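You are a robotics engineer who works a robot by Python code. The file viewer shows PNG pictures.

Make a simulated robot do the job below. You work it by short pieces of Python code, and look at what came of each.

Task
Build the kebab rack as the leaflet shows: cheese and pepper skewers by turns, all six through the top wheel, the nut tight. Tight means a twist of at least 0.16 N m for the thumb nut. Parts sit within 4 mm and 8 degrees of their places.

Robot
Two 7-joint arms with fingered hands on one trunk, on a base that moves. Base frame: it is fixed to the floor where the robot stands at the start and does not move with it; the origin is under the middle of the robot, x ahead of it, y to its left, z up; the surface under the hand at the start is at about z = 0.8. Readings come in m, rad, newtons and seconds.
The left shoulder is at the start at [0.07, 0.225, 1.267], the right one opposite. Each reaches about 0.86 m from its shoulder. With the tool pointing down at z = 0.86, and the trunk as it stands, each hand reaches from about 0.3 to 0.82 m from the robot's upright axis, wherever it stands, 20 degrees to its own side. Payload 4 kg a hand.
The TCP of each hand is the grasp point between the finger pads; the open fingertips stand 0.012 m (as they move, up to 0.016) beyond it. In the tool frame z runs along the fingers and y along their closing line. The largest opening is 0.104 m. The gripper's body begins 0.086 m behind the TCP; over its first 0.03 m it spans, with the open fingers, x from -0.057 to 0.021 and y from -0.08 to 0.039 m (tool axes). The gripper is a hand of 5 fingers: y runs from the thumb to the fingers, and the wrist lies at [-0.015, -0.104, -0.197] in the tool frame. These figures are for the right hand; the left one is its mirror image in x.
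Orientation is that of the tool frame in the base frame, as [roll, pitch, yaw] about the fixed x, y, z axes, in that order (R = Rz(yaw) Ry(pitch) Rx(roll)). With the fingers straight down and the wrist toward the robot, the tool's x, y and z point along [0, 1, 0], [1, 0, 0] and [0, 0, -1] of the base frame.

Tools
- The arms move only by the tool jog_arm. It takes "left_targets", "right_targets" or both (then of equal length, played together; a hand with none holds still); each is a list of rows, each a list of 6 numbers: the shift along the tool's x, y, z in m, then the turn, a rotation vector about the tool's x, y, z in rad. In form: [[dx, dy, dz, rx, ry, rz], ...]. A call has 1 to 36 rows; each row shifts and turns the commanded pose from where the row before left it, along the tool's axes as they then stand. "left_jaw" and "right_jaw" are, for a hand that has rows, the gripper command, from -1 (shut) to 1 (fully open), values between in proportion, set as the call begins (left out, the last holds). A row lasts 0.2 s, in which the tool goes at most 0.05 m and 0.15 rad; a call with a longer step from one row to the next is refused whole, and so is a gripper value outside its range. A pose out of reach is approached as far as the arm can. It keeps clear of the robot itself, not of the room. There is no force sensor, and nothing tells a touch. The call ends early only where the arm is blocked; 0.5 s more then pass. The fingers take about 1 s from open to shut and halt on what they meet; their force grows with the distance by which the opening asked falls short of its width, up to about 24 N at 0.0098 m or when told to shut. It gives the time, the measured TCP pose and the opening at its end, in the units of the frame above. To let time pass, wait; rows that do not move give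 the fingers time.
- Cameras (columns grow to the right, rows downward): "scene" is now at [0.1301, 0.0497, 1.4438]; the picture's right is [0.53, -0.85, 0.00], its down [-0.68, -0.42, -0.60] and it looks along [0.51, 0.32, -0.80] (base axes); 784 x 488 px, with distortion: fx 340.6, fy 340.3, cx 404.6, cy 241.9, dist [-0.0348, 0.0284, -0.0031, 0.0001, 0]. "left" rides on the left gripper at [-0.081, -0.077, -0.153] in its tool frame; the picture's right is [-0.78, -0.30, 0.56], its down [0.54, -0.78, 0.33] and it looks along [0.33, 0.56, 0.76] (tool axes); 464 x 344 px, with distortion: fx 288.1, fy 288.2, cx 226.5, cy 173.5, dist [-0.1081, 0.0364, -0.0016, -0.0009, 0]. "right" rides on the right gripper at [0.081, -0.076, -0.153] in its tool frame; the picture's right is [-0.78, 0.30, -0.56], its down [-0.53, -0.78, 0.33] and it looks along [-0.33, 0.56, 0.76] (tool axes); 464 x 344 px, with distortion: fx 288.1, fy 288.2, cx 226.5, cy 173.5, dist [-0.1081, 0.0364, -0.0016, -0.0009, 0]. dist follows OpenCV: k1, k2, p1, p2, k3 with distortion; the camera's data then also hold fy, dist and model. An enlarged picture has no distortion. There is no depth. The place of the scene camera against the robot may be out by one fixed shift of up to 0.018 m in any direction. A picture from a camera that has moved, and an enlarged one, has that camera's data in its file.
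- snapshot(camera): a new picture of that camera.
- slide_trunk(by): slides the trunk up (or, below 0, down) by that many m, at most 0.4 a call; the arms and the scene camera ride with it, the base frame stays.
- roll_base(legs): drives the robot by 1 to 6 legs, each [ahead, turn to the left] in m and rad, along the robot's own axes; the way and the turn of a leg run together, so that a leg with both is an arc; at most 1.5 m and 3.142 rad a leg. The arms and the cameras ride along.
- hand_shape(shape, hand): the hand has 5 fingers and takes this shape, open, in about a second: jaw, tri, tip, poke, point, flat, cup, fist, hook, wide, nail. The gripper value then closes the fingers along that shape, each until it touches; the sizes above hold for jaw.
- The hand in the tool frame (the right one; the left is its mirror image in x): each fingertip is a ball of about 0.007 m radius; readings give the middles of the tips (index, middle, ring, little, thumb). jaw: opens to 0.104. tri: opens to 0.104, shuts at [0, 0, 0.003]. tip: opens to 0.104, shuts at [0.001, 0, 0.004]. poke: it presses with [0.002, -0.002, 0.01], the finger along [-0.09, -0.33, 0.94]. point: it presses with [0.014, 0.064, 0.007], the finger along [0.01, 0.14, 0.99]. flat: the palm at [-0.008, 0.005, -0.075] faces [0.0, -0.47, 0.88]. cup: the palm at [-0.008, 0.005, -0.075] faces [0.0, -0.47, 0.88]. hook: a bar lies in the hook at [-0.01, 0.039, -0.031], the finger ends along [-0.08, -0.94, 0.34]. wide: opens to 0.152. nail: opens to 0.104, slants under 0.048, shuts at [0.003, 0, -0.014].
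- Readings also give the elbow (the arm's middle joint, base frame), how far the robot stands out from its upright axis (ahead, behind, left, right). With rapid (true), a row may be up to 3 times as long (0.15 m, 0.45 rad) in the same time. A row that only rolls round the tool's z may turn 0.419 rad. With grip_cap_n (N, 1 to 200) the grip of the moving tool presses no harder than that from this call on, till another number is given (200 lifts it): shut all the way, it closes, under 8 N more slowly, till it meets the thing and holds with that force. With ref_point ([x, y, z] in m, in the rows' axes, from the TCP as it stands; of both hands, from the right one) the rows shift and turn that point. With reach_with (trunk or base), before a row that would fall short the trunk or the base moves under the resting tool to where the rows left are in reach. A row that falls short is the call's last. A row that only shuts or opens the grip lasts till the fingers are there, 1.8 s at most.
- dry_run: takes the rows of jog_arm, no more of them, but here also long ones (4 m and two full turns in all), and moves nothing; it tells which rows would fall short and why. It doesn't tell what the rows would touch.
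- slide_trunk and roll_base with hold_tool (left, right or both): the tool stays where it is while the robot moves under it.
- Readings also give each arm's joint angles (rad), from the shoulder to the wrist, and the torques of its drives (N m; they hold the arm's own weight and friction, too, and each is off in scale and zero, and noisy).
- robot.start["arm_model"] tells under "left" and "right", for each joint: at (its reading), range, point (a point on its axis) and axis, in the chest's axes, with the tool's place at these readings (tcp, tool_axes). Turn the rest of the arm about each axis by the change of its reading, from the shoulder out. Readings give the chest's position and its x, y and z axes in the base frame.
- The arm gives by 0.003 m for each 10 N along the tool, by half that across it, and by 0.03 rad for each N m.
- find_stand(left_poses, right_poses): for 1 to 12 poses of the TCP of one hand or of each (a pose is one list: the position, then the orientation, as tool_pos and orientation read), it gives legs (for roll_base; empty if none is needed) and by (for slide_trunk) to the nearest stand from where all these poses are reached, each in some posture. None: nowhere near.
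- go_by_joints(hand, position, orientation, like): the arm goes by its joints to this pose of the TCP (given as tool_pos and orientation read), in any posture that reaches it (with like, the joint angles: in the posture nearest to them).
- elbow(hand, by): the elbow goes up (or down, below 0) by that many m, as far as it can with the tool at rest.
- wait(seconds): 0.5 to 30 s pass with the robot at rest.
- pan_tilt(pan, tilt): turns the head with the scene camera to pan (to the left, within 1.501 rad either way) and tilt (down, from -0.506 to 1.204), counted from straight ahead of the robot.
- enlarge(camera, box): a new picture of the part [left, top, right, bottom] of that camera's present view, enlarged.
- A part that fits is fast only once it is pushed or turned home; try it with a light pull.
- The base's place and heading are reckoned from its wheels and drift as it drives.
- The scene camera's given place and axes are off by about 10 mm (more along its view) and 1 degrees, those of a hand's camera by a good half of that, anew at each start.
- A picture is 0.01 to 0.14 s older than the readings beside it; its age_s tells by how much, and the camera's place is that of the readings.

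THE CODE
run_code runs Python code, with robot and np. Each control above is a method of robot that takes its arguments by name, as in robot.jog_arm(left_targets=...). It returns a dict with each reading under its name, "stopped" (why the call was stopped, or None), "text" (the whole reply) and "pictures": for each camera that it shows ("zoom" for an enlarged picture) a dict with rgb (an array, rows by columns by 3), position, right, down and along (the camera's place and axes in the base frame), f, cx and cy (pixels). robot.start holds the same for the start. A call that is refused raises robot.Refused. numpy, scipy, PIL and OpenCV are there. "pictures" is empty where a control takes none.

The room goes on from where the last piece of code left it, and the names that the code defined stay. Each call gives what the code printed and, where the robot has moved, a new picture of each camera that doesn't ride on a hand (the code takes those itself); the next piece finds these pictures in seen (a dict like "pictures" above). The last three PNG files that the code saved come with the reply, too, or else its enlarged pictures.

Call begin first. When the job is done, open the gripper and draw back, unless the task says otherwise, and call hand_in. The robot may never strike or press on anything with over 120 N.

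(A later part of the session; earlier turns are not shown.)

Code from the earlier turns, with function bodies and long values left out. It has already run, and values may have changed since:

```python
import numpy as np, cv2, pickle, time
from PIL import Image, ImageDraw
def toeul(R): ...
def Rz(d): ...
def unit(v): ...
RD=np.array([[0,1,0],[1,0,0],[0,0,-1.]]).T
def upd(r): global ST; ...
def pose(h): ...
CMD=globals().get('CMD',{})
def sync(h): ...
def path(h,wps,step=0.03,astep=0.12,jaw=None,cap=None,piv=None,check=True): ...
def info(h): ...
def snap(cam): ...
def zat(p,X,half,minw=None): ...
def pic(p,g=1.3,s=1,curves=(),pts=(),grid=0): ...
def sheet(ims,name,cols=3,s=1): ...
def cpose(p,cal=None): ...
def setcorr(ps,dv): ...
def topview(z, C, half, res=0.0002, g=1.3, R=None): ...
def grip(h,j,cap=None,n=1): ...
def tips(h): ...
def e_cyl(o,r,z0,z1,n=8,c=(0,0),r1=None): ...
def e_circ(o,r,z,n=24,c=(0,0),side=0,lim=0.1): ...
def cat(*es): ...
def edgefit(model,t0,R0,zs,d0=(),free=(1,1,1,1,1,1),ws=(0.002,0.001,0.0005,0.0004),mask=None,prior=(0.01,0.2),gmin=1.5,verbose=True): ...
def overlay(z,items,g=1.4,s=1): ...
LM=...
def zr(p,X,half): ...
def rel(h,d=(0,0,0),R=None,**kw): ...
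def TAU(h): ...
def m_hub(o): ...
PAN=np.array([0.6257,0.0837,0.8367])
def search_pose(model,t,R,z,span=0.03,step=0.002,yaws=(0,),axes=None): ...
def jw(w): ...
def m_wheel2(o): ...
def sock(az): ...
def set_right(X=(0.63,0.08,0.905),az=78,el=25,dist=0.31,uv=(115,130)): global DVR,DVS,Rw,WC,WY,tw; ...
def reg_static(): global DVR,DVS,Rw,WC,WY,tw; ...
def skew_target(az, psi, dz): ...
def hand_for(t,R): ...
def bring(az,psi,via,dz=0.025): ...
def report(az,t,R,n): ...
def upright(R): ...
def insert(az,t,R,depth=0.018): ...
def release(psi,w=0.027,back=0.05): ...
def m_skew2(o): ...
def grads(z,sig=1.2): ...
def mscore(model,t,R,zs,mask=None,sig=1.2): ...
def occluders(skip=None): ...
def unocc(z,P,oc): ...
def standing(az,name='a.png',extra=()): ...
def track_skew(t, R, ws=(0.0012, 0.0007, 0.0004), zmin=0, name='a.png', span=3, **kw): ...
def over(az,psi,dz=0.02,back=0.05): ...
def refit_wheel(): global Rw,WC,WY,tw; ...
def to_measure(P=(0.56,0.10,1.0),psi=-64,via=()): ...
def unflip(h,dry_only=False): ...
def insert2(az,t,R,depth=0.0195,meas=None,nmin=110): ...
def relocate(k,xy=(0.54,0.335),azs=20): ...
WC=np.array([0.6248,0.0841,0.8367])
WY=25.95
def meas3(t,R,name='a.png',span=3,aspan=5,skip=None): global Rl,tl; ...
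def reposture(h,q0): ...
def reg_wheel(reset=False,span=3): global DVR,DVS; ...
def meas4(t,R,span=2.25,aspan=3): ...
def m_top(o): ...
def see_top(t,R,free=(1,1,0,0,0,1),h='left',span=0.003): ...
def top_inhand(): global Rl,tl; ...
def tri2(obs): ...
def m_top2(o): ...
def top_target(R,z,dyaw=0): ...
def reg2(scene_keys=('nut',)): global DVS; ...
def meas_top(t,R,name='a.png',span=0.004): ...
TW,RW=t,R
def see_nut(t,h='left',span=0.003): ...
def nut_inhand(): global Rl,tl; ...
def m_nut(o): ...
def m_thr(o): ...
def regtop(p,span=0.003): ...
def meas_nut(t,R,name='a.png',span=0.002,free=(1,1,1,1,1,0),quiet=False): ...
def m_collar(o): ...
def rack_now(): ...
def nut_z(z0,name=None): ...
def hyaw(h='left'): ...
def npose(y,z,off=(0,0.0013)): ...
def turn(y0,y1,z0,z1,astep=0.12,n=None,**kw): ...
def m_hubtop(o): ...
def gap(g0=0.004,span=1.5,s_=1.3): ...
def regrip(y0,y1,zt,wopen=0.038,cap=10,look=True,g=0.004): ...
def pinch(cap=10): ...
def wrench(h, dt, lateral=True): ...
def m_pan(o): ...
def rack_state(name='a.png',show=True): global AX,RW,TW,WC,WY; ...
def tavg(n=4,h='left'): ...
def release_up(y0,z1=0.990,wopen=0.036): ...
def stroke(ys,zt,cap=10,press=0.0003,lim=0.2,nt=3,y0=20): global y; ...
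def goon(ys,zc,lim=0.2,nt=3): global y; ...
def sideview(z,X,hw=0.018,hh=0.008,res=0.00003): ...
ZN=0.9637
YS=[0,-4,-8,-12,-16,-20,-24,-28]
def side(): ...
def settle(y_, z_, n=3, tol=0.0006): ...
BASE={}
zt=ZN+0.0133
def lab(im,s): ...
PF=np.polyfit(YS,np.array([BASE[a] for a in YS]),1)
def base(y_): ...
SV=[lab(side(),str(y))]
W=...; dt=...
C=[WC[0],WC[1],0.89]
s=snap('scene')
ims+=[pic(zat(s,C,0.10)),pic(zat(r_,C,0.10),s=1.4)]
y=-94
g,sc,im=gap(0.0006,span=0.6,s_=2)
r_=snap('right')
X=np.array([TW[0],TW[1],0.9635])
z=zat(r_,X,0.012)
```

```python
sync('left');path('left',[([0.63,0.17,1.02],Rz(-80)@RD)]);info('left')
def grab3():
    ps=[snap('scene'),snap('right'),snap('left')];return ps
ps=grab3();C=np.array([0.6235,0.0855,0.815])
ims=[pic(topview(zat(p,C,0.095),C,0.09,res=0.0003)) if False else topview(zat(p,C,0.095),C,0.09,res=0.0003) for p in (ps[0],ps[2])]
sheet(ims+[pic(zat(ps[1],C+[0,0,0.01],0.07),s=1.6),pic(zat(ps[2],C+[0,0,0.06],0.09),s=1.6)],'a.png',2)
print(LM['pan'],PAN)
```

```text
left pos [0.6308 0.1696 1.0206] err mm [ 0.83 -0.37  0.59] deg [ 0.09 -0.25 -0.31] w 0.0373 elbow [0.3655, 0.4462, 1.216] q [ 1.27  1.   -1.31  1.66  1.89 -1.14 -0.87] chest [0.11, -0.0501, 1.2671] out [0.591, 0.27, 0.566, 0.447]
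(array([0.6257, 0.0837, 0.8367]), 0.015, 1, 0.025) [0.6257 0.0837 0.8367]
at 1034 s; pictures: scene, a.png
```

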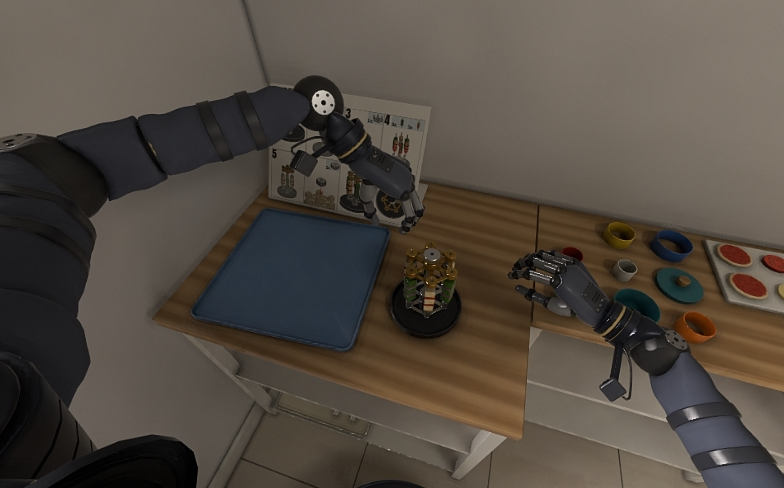

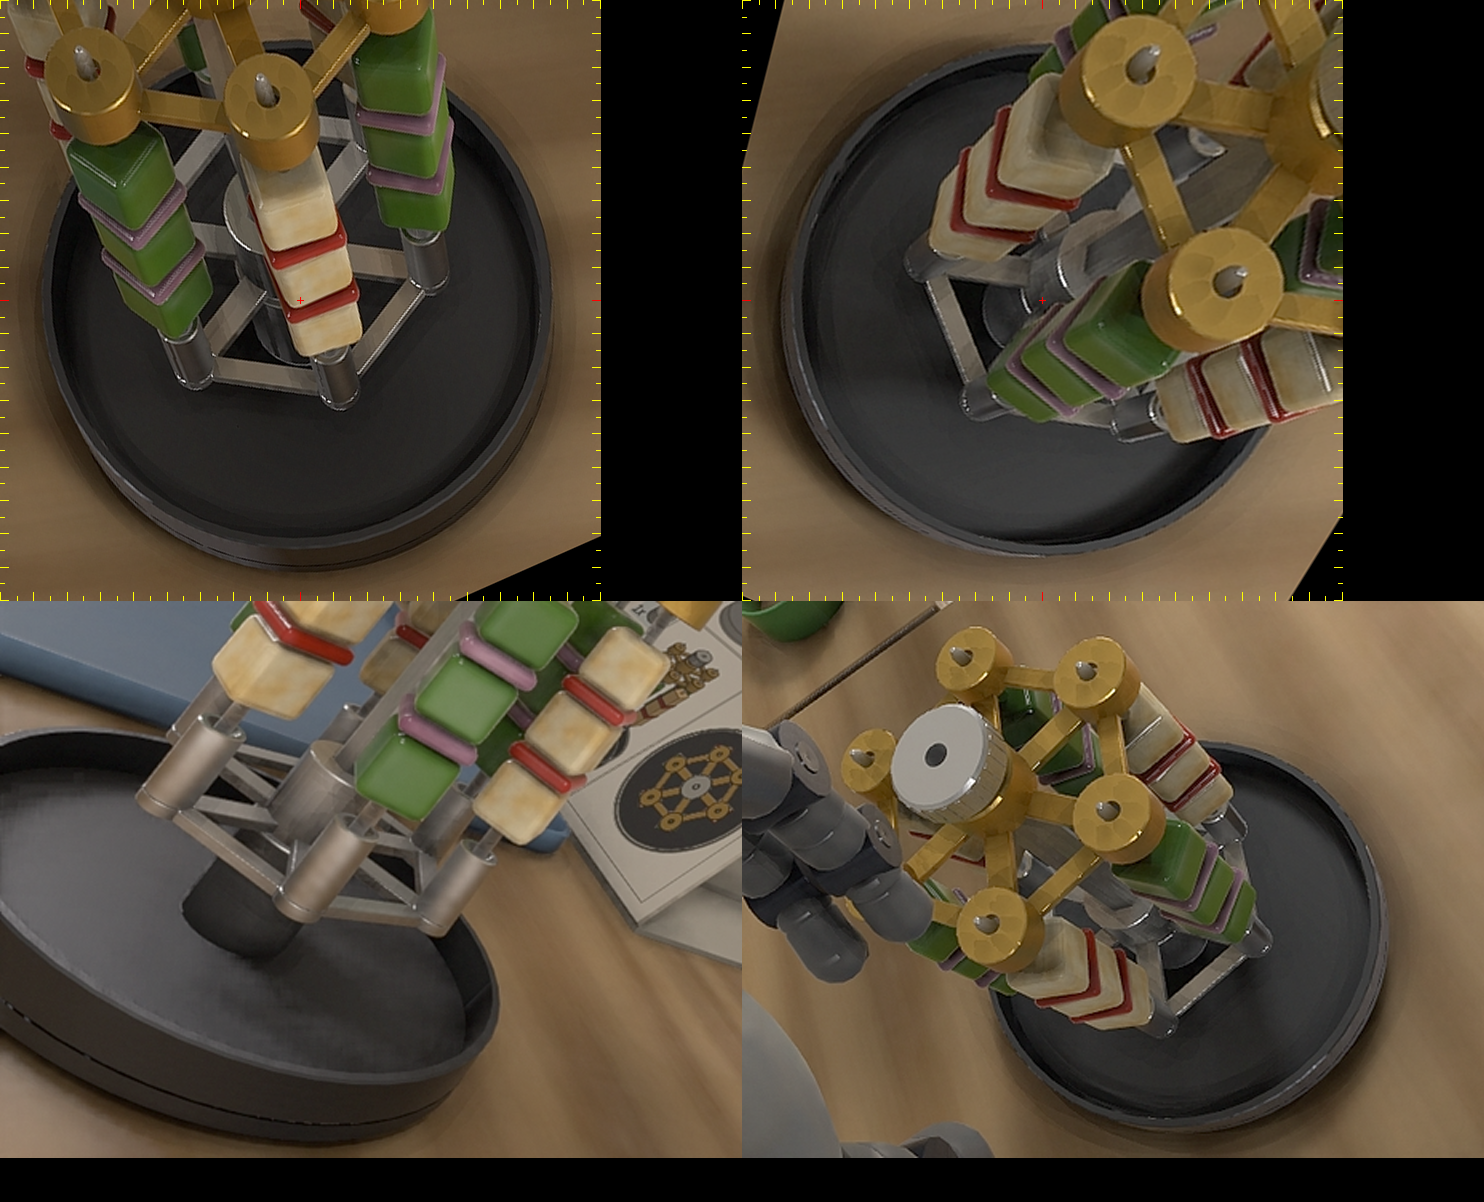

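```python
RP=0.076;HP=0.018
def m_pan(o): return cat(e_circ(o,RP,HP,120,side=-1,lim=0.0),e_circ(o,RP,0.0,120,side=1,lim=0.3),e_circ(o,RP-0.003,HP,90,side=1,lim=0.2),e_cyl(o,0.015,0.008,0.028,10))
PC=np.array([0.6235,0.0858,0.80]);zp=[zat(p,PC+[0,0,0.01],h_) for p,h_ in zip(ps,(0.075,0.075,0.08))]
pm=lambda z,P,Pl:unocc(z,P,[(TW[:2],0.055,0.837,0.97)])
res=[]
for RP in (0.074,0.075,0.076,0.077):
    for HP in (0.016,0.017,0.018,0.019,0.020):
        t_,R_,_=edgefit(m_pan,PC,np.eye(3),zp,free=(1,1,0,0,0,0),ws=(0.002,0.001,0.0006),mask=pm,verbose=False);res.append((mscore(m_pan,t_,np.eye(3),zp,pm),RP,HP,t_))
res.sort(key=lambda r:-r[0]);print([(round(r[0]),r[1],r[2],r[3].round(4)) for r in res[:4]]);_,RP,HP,PC=res[0]
def full_state(ps,name='a.png'):
    global PC,TW,RW,WC,WY
    zp=[zat(p,PC+[0,0,0.01],h_) for p,h_ in zip(ps,(0.075,0.075,0.08))];zp=[z for z in zp if z is not None]
    pm=lambda z,P,Pl:unocc(z,P,[(TW[:2],0.055,0.837,0.97)])
    PC,Rp,_=edgefit(m_pan,PC,np.eye(3),zp,free=(1,1,0,0,0,0),ws=(0.002,0.001,0.0006),mask=pm,verbose=False);print('pan',FITN,PC.round(4))
    # register each view on the pan, across its line of sight
    for p,z in zip(ps,zp):
        t_,_,_=edgefit(m_pan,PC,np.eye(3),[z],free=(1,1,1,0,0,0),ws=(0.0015,0.0008,0.0005),mask=pm,verbose=False,prior=(0.001,0.01));d=t_-PC;vd=unit(PC-cpose(z)[0]);d-=vd*(d@vd)
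        p['dv']=np.r_[-d,0,0,0];setcorr([p,z],p['dv']);print('  ',p['cam'],FITN,(d*1000).round(1))
    zt_=[zr(p,TW+[0,0,0.008],0.052) for p in ps];mk=lambda z,P,Pl:np.hypot(Pl[:,0],Pl[:,1])>0.02
    _,t_,R_=max((search_pose(m_top2,TW,RW@Rz(a),zt_[0],0.005,0.0005) for a in np.arange(-8,8.1,1)),key=lambda b:b[0])
    t_,R_,_=edgefit(m_top2,t_,R_,zt_,ws=(0.002,0.001,0.0006,0.0004),mask=mk,verbose=False);n=[int((np.abs(r)<0.2).sum()) for r in FITR];ty=(np.degrees(toeul(R_))[2]-WY+30)%60-30+WY
    print('top',n,t_.round(4),'off pan',((t_-PC)[:2]*1000).round(1),'tilt',np.degrees(R_[:2,2]).round(1),'yaw %.1f'%ty);TW,RW=t_,R_
    c0=np.r_[PC[:2],0.8367];zb=[zr(p,c0+[0,0,0.012],0.05) for p in ps];oc=[(sock(a)[:2],0.0135,0.868,0.94) for a in WY+60*np.arange(6)]+[(TW[:2],0.053,0.947,0.96),(PC[:2],0.008,0.86,0.95)]
    m=lambda z,P,Pl:unocc(z,P,oc)&((Pl[:,2]<0.023)|(np.hypot(Pl[:,0],Pl[:,1])>0.02))
    yy=max(np.arange(-8,8.1,1),key=lambda a:mscore(m_wheel2,c0,Rz(ty-30+a),zb,m))
    tb,Rb,_=edgefit(m_wheel2,c0,Rz(ty-30+yy),zb,ws=(0.0012,0.0007,0.0004),mask=m,verbose=False);n=[int((np.abs(r)<0.2).sum()) for r in FITR];WY=np.degrees(toeul(Rb))[2]+30;WC=tb.copy()
    print('bottom',n,tb.round(4),'off pan',((tb-PC)[:2]*1000).round(1),'tilt',np.degrees(Rb[:2,2]).round(1),'yaw %.1f'%WY,'twist %.1f'%(ty-WY))
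    sheet([overlay(zp[0],[(m_pan,PC,np.eye(3))]),overlay(zp[1],[(m_pan,PC,np.eye(3))],s=1.4),overlay(zt_[1],[(m_top2,TW,RW)],s=1.4),overlay(zt_[2],[(m_top2,TW,RW)],s=1.4),overlay(zb[1],[(m_wheel2,tb,Rb)],s=1.4),overlay(zt_[0],[(m_top2,TW,RW)])],name,2)
full_state(ps)
```

```text
[(218, 0.075, 0.016, array([0.6235, 0.0864, 0.8   ])), (213, 0.076, 0.019, array([0.623 , 0.0857, 0.8   ])), (213, 0.075, 0.017, array([0.6233, 0.0863, 0.8   ])), (205, 0.076, 0.016, array([0.6246, 0.0863, 0.8   ]))]
pan 72 [0.6235 0.0863 0.8   ]
   scene 34 [-0.3 -0.3 -0.2]
   right 45 [0.3 0.2 0.5]
   left 32 [-0.4  0.1 -0.1]
top [160, 33, 96] [0.626  0.085  0.9485] off pan [ 2.5 -1.4] tilt [ 1.4 -0.3] yaw 21.6
bottom [24, 64, 25] [0.6234 0.0867 0.8369] off pan [-0.   0.4] tilt [ 0.6 -1.8] yaw 21.9 twist -0.3
at 1034 s; pictures: a.png
```

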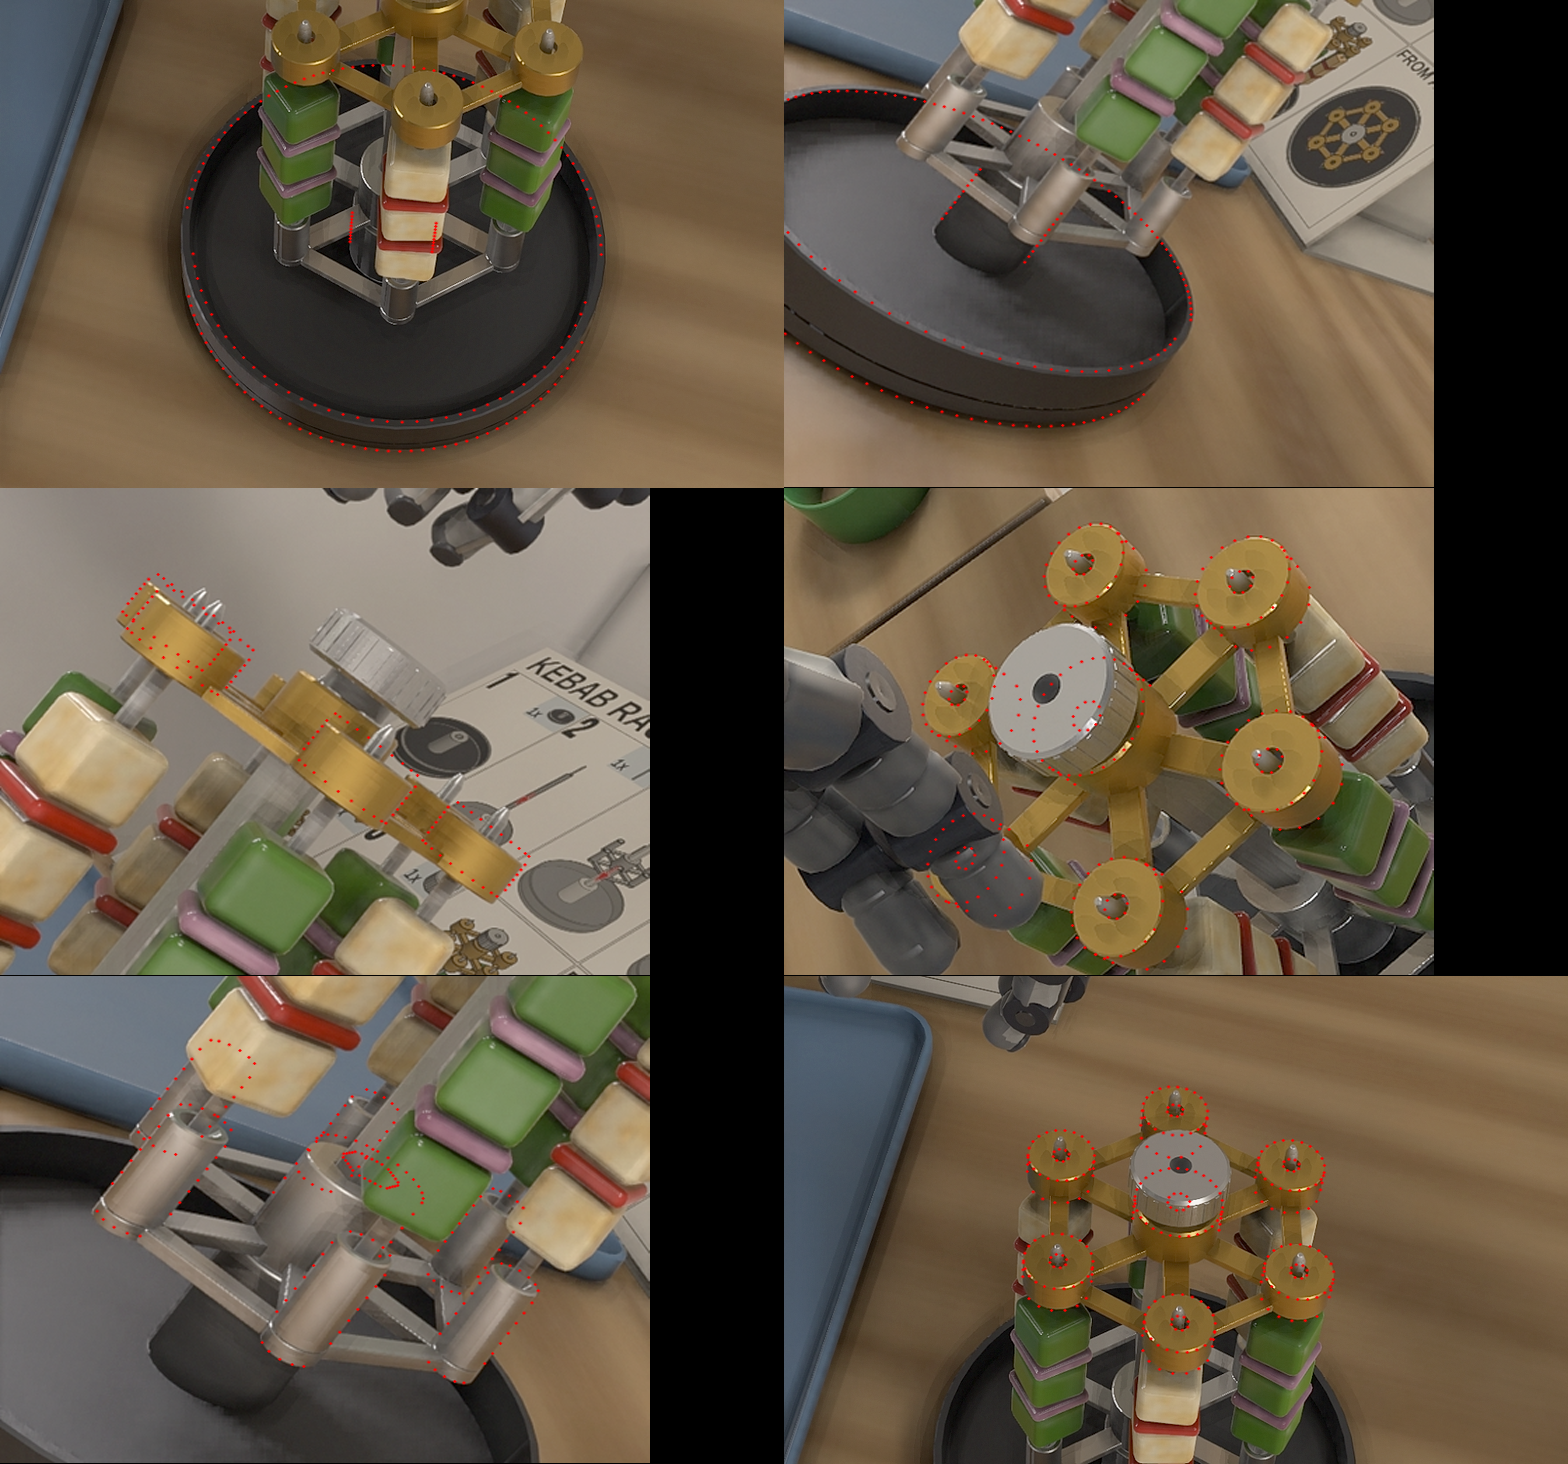

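```python
NX=np.array([0.6268,0.0848]);AXP=np.array([0.6236,0.0862]);AX=NX.copy();sync('left');zt=ZN+0.0133
path('left',[npose(-30,1.005),npose(8,0.997)],step=0.02);y=8;settle(8,0.997,n=2);turn(8,8,0.997,zt+0.005,n=1);turn(8,4,zt+0.005,zt,n=1);y=4;settle(4,zt,n=2);info('left')
SV=[lab(side(),'open')]
for w in (0.032,0.027): grip('left',jw(w),cap=12,n=2)
grip('left',-1,cap=12,n=2);print('w %.4f'%ST['left_width'],(tips('left')[[0,1,4]]*1000).round(1).tolist());SV.append(lab(side(),'shut'))
AX=AXP.copy();turn(4,4,zt,zt,n=1);W=wrench('left',tavg(5)-base(4));print('centred',W.round(2),((pose('left')[0]-CMD['left'][0])*1000).round(1));SV.append(lab(side(),'centred'))
for y1 in (0,-4,-8,-12,-16,-20):
    turn(y,y1,zt,zt,astep=0.05);y=y1;dt=tavg(8)-base(y1);W=wrench('left',dt);SV.append(lab(side(),str(y)))
    print(y,dt[4:].round(2),'F',W[:3].round(1),'Mz %.2f'%W[3],'w %.4f'%ST['left_width'],'err',((pose('left')[0]-CMD['left'][0])*1000).round(1))
    if abs(W[3])>0.22 or np.linalg.norm(W[:2])>3.5 or ST['left_width']<0.019: break
sheet([cv2.resize(a,None,fx=0.75,fy=0.75,interpolation=cv2.INTER_AREA) for a in SV],'a.png',3)
```

```text
settled [ 2.  -0.1 -0.5]
settled [-0.5 -0.4 -0. ]
left pos [0.625  0.0843 0.977 ] err mm [-0.47 -0.39 -0.01] deg [0.02 0.17 0.22] w 0.0373 elbow [0.4194, 0.3842, 1.1835] q [ 1.22  0.75 -1.48  2.06  0.64 -1.44  1.42] chest [0.1106, -0.0515, 1.27] out [0.591, 0.27, 0.502, 0.447]
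w 0.0250 [[-7.2, 17.7, 3.5], [9.0, 20.8, 3.1], [0.6, -17.5, 2.7]]
centred [-0.77  0.29  0.23  0.04] [-1.  -0.4  0.8]
0 [ 0.02 -0.14 -0.05] F [-0.1  0.6 -0.4] Mz -0.03 w 0.0225 err [ 0.1 -0.6  0.8]
-4 [-0.21 -0.2  -0.11] F [0.6 1.2 0.1] Mz -0.09 w 0.0225 err [ 0.7 -1.5  0.9]
-8 [-0.31 -0.31 -0.14] F [0.8 1.8 0.4] Mz -0.10 w 0.0229 err [-0.7 -1.7  0. ]
-12 [-0.23  0.01 -0.06] F [ 1.3  0.2 -0.4] Mz -0.07 w 0.0245 err [-0.1  0.7 -0.4]
-16 [-0.1   0.28 -0.02] F [ 1.  -1.2 -0.4] Mz -0.08 w 0.0231 err [-1.1 -0.8 -0.2]
-20 [-0.11  0.32 -0.09] F [ 1.  -1.1 -0.2] Mz -0.17 w 0.0231 err [-0.3 -0.7  0.2]
at 1072 s; pictures: scene, a.png
```

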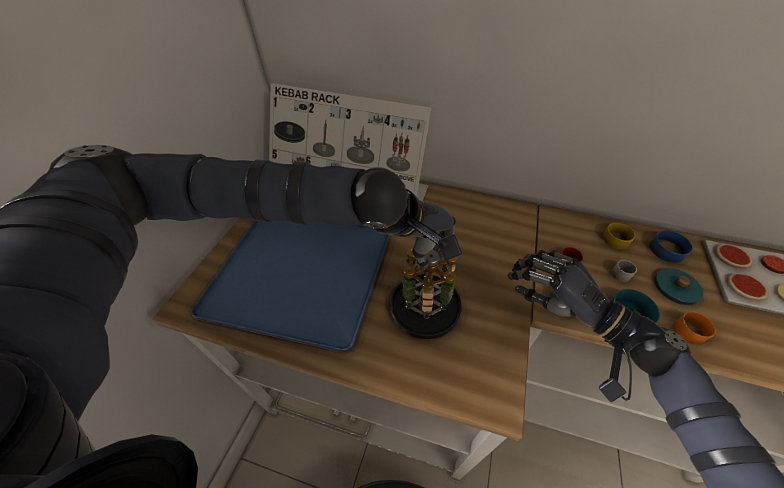

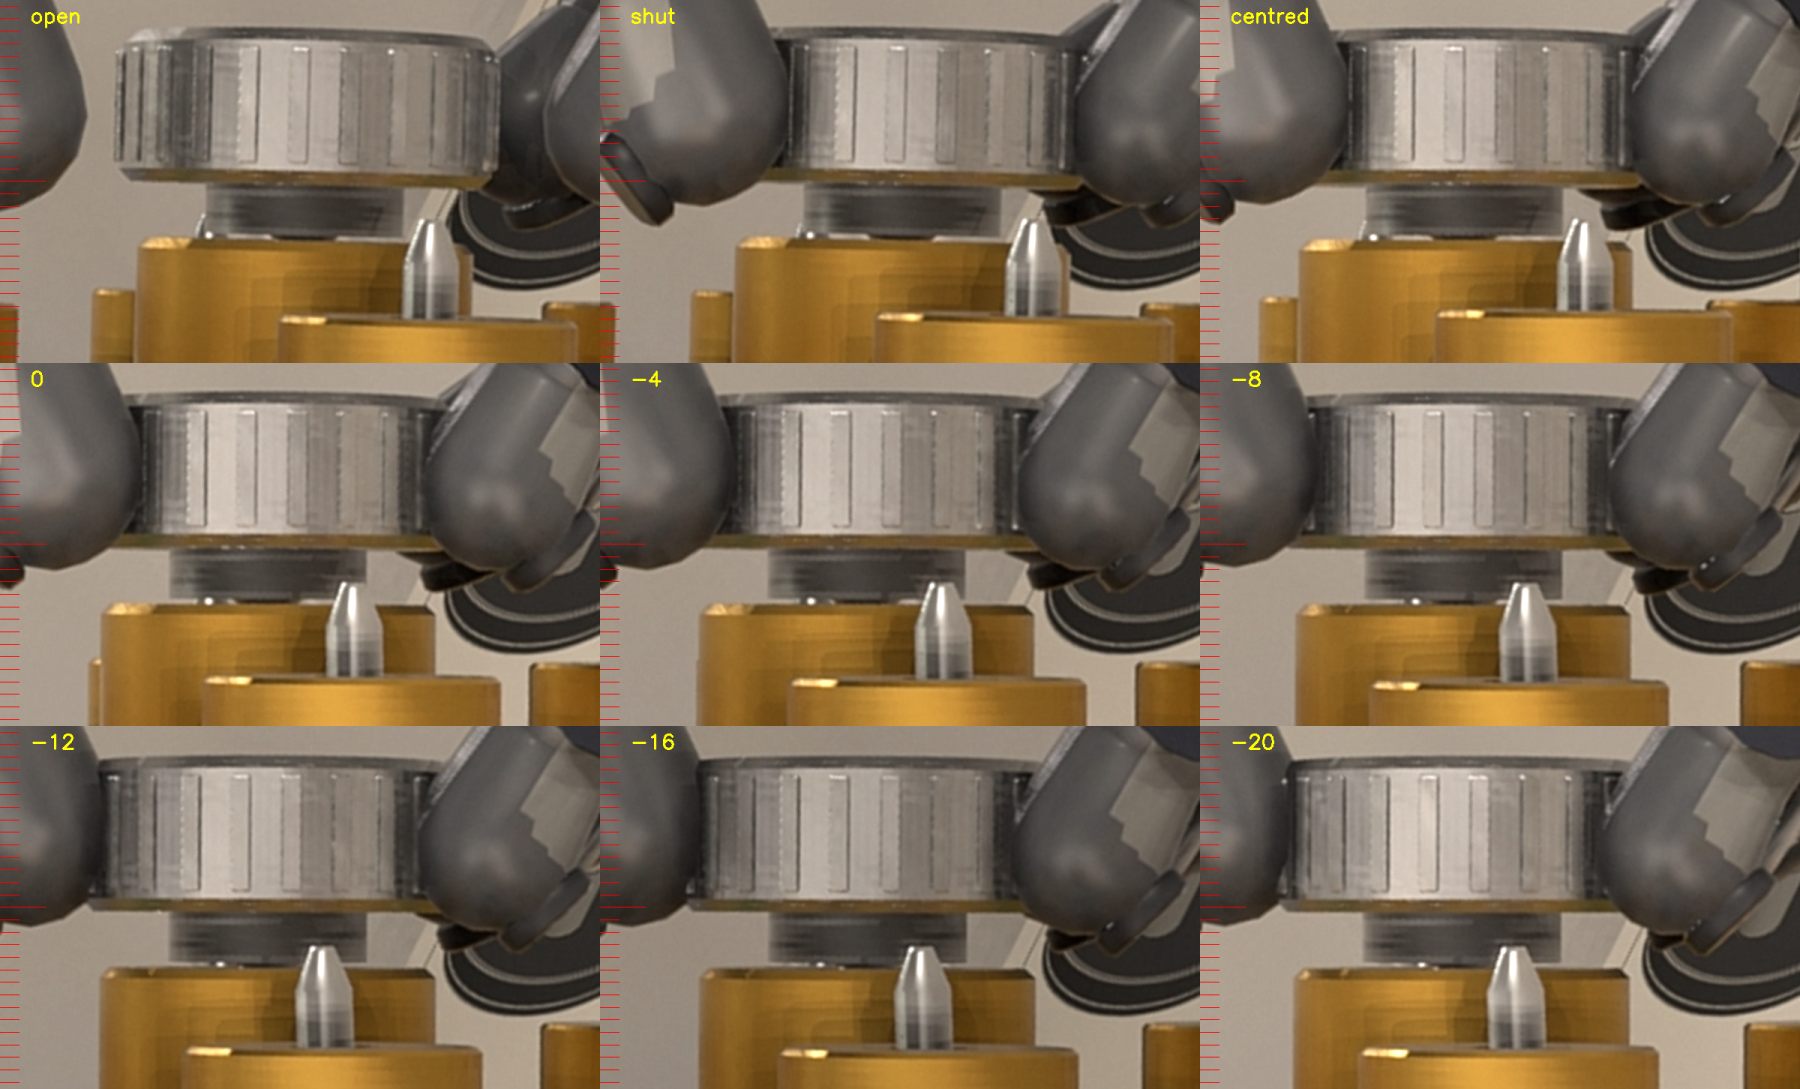

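```python
SV=[lab(side(),str(y))];grip('left',-1,cap=15,n=2)
for y1 in (-23,-26,-29,-32):
    turn(y,y1,zt,zt,astep=0.05);y=y1;dt=tavg(8)-base(y1);W=wrench('left',dt);SV.append(lab(side(),str(y)))
    print(y,dt[4:].round(2),'F',W[:3].round(1),'Mz %.2f'%W[3],'w %.4f'%ST['left_width'],'err',((pose('left')[0]-CMD['left'][0])*1000).round(1))
    if abs(W[3])>0.27 or np.linalg.norm(W[:2])>3.0 or ST['left_width']<0.0195: break
sheet([cv2.resize(a,None,fx=0.75,fy=0.75,interpolation=cv2.INTER_AREA) for a in SV],'a.png',3)
```

```text
-23 [-0.17  0.54 -0.12] F [ 1.7 -1.9 -0.3] Mz -0.23 w 0.0234 err [ 0.  -0.8 -0.3]
-26 [-0.56 -0.15 -0.15] F [2.4 1.4 0.1] Mz -0.10 w 0.0228 err [-0.9 -1.  -0.2]
-29 [-0.3  -0.05 -0.11] F [ 1.4  0.6 -0. ] Mz -0.10 w 0.0227 err [-1.1 -0.5  0.7]
-32 [-0.56 -0.12 -0.2 ] F [ 2.6  1.4 -0. ] Mz -0.15 w 0.0227 err [ 0.8 -2.3  0.8]
at 1090 s; pictures: scene, a.png
```

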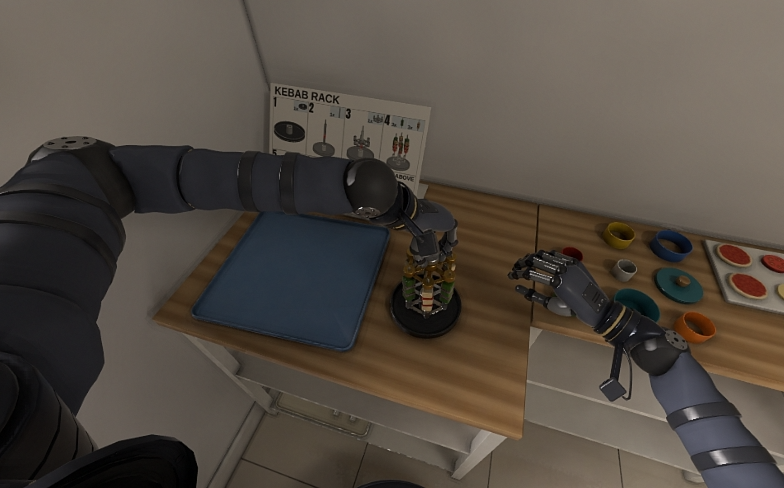

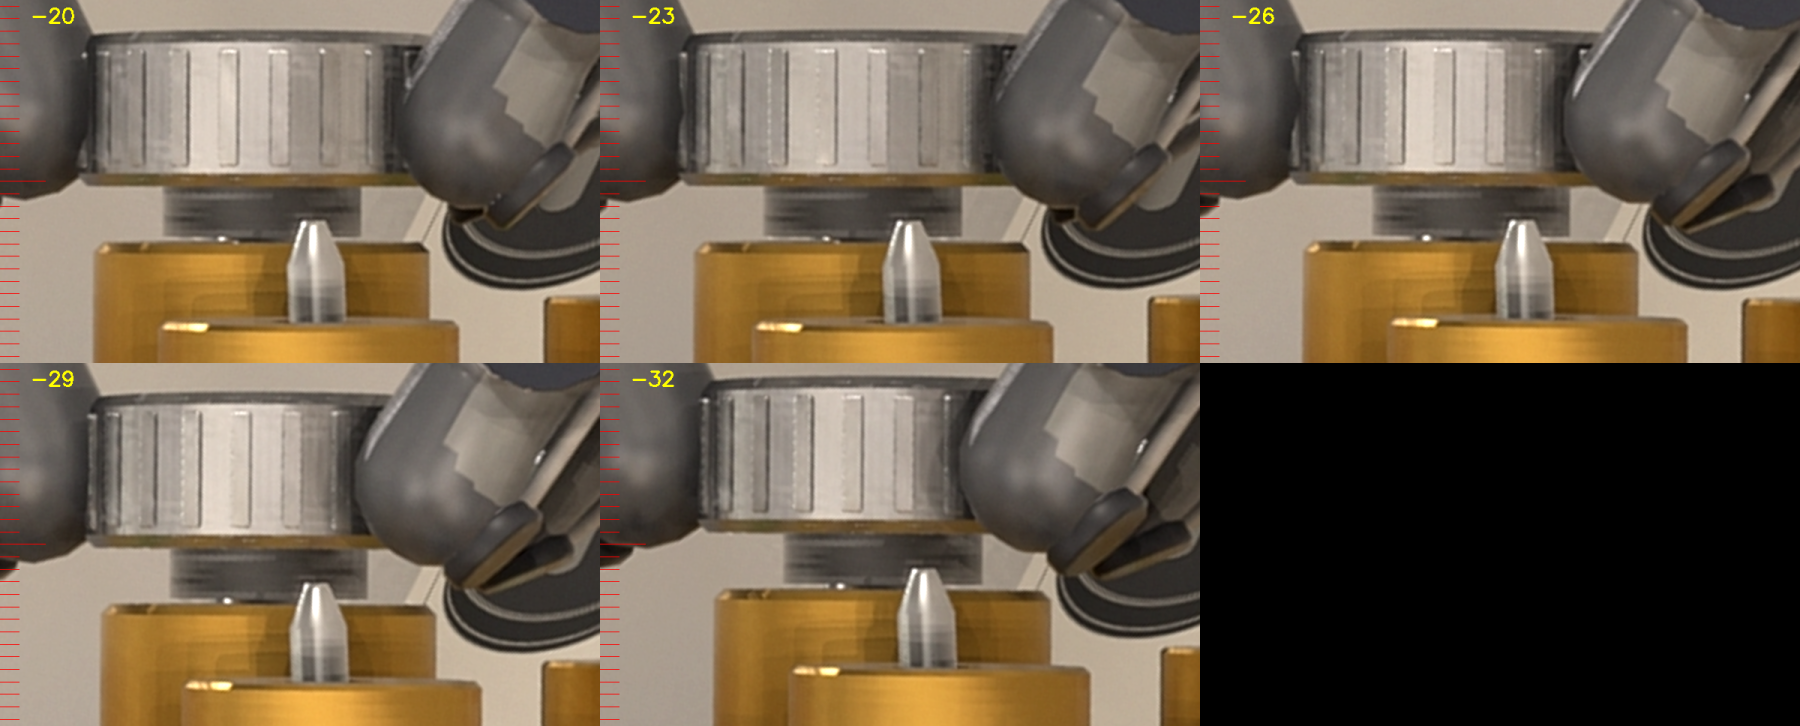

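```python
def top_yaw():
    l_=snap('left');z=zat(l_,TW+[0,0,0.008],0.052);mk=lambda z,P,Pl:np.hypot(Pl[:,0],Pl[:,1])>0.02;t0=np.r_[AXP,0.9472]
    best=max((search_pose(m_top2,t0,Rz(21.6+a),z,0.004,0.0005) for a in np.arange(-10,6.1,1)),key=lambda b:b[0])
    t,R,_=edgefit(m_top2,best[1],best[2],[z],free=(1,1,0,0,0,1),ws=(0.0008,0.0005,0.0004),verbose=False,mask=mk)
    return np.degrees(toeul(R))[2],(t[:2]-AXP)*1000,FITN
print(top_yaw());SV=[]
for y1 in (-27,-22,-18,-15,-12,-9):
    turn(y,y1,zt,zt,astep=0.04);y=y1
    if y1==-22: grip('left',-1,cap=8,n=2)
    W=wrench('left',tavg(4)-base(y1));a,e,n=top_yaw();SV.append(lab(side(),str(y)))
    print(y,'F',W[:3].round(1),'Mz %.2f'%W[3],'w %.4f'%ST['left_width'],'top yaw %.1f'%a,e.round(1),n)
    if a>20.3: break
sheet([cv2.resize(a,None,fx=0.75,fy=0.75,interpolation=cv2.INTER_AREA) for a in SV],'a.png',3)
```

```text
(np.float64(15.496131453397297), array([ 2.8786, -0.3016]), 82)
-27 F [2.  2.7 0.9] Mz -0.09 w 0.0227 top yaw 16.2 [0.8 0.1] 90
-22 F [0.3 0.5 0.3] Mz -0.04 w 0.0235 top yaw 19.6 [1.2 1.8] 86
-18 F [ 0.2  0.5 -0.1] Mz 0.00 w 0.0230 top yaw 23.0 [2.1 1.2] 83
at 1098 s; pictures: scene, a.png
```

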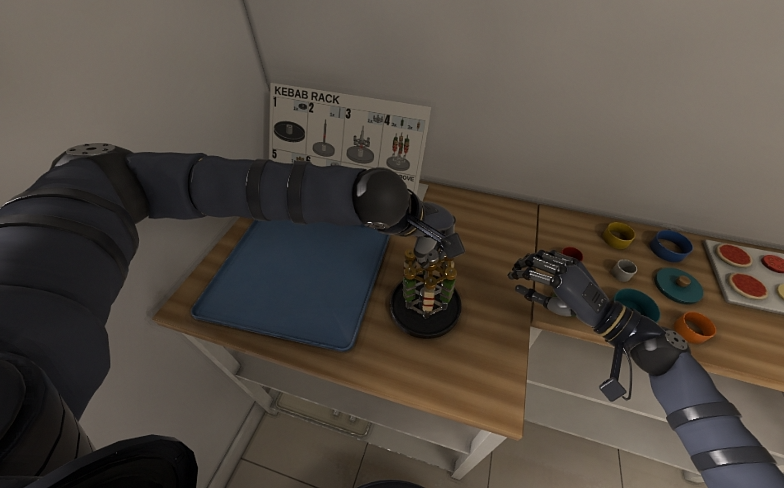

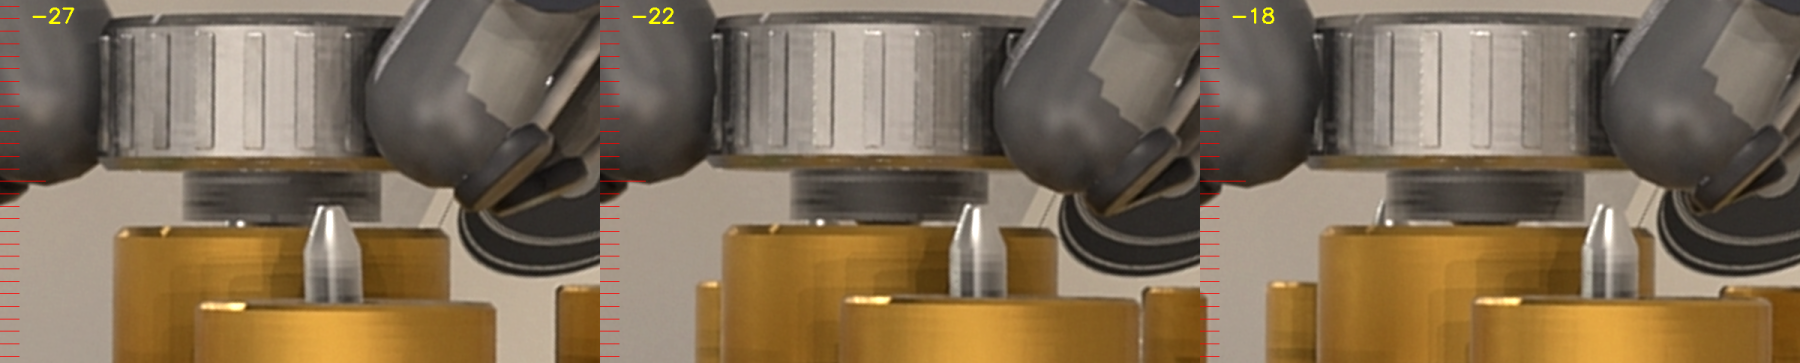

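```python
for w in (0.020,0.0235,0.027,0.0305,0.034,0.038): grip('left',jw(w),n=2)
sync('left');rel('left',[0,0,0.025],step=0.005);path('left',[([0.63,0.17,1.02],Rz(-80)@RD)]);info('left')
TW=np.r_[AXP,0.9472];RW=Rz(22);ps=grab3();full_state(ps)
```

```text
left pos [0.6292 0.1693 1.0205] err mm [-0.77 -0.71  0.5 ] deg [-0.01 -0.07 -0.24] w 0.0363 elbow [0.3643, 0.4419, 1.2246] q [ 1.32  1.02 -1.4   1.66  1.92 -1.1  -0.88] chest [0.1112, -0.051, 1.2694] out [0.591, 0.27, 0.566, 0.447]
pan 59 [0.6237 0.0857 0.8   ]
   scene 32 [ 0.  -0.3 -0. ]
   right 18 [-0.4  0.5  0.7]
   left 28 [ 0.1 -0.1  0.1]
top [117, 63, 96] [0.6243 0.0859 0.9473] off pan [0.6 0.2] tilt [ 0.6 -0.6] yaw 24.7
bottom [17, 86, 11] [0.6241 0.0857 0.8364] off pan [ 0.4 -0. ] tilt [0.1 0.1] yaw 21.4 twist 3.3
at 1107 s; pictures: scene, a.png
```

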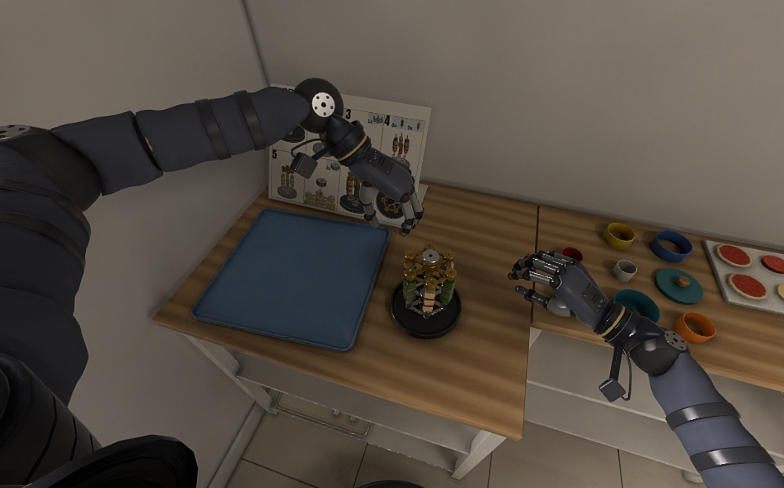

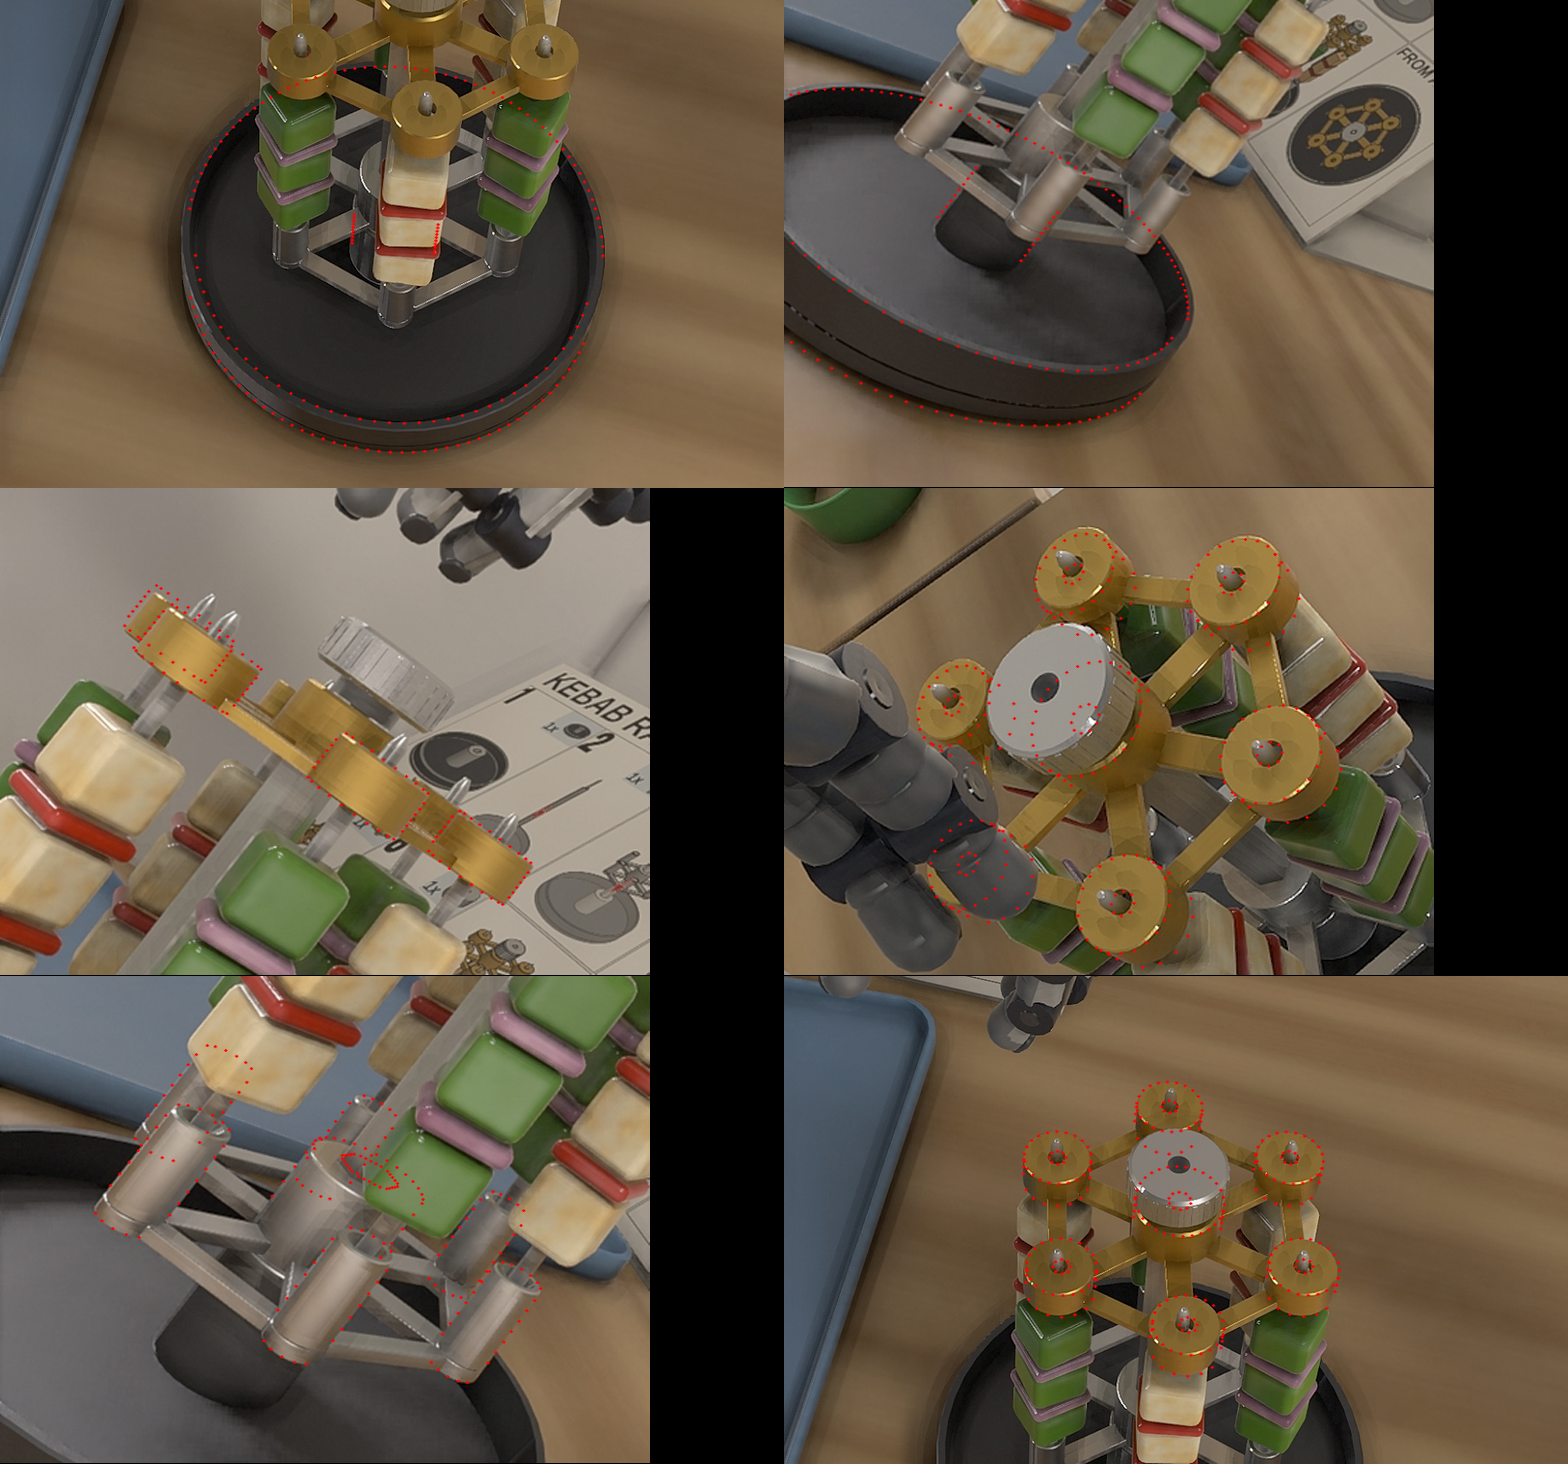

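```python
AX=np.array([0.6240,0.0860]);sync('left')
path('left',[npose(-40,1.005),npose(-10,0.997)],step=0.02);y=-10;settle(-10,0.997,n=2);turn(-10,-10,0.997,zt+0.005,n=1);turn(-10,-14,zt+0.005,zt,n=1);y=-14;settle(-14,zt,n=2);info('left');print('open',top_yaw())
for w in (0.033,0.028): grip('left',jw(w),cap=8,n=2)
grip('left',-1,cap=8,n=2);a,e,n=top_yaw();print('shut',a,e,n)
for i in range(4):
    if a<21.2: break
    y1=y-min(2.5,max(1.0,a-20.7));turn(y,y1,zt,zt,astep=0.03);y=y1;a,e,n=top_yaw();print(round(y,1),'top yaw %.1f'%a,e.round(1),n,wrench('left',tavg(2)-base(y)).round(2))
for w in (0.0215,0.025,0.0285,0.032,0.037): grip('left',jw(w),n=2)
print('open',top_yaw())
sync('left');rel('left',[0,0,0.025],step=0.005);path('left',[([0.63,0.17,1.02],Rz(-80)@RD)]);info('left')
TW=np.r_[AXP,0.9472];RW=Rz(21);ps=grab3();full_state(ps)
```

```text
settled [0.6 1.5 0.6]
settled [ 0.1 -1.  -0.6]
left pos [0.6229 0.0853 0.9764] err mm [ 0.14 -1.02 -0.61] deg [0.24 0.02 0.24] w 0.0363 elbow [0.4035, 0.4099, 1.201] q [ 1.28  0.85 -1.53  2.07  0.74 -1.18  1.12] chest [0.1104, -0.0502, 1.2663] out [0.591, 0.27, 0.524, 0.448]
open (np.float64(23.836807225303318), array([0.7461, 0.5054]), 89)
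shut 24.172489462305155 [0.8466 0.386 ] 90
-16.5 top yaw 24.1 [-0.6 -1. ] 89 [ 0.04  0.43 -0.31  0.  ]
-19.0 top yaw 21.8 [ 1.7 -0.6] 84 [ 0.1   0.23 -0.29  0.02]
-20.1 top yaw 20.0 [1.4 0.1] 85 [ 0.12  0.2  -0.57 -0.  ]
open (np.float64(19.556229802958367), array([ 0.7291, -0.3723]), 86)
left pos [0.6291 0.1701 1.0178] err mm [-0.89  0.1  -2.19] deg [-0.3  -0.01  0.  ] w 0.0384 elbow [0.3646, 0.443, 1.229] q [ 1.34  1.02 -1.42  1.66  1.94 -1.08 -0.89] chest [0.1106, -0.0512, 1.2698] out [0.591, 0.27, 0.566, 0.446]
pan 63 [0.6236 0.0863 0.8   ]
   scene 32 [-0.5 -0.1 -0.3]
   right 19 [-0.2  0.3  0.5]
   left 36 [ 0.   1.3 -0.5]
top [153, 63, 75] [0.6241 0.0859 0.9474] off pan [ 0.5 -0.5] tilt [ 0.3 -0.2] yaw 19.7
bottom [23, 85, 10] [0.624  0.0863 0.8365] off pan [0.4 0. ] tilt [ 0.  -0.1] yaw 21.4 twist -1.7
at 1127 s; pictures: scene, a.png
```

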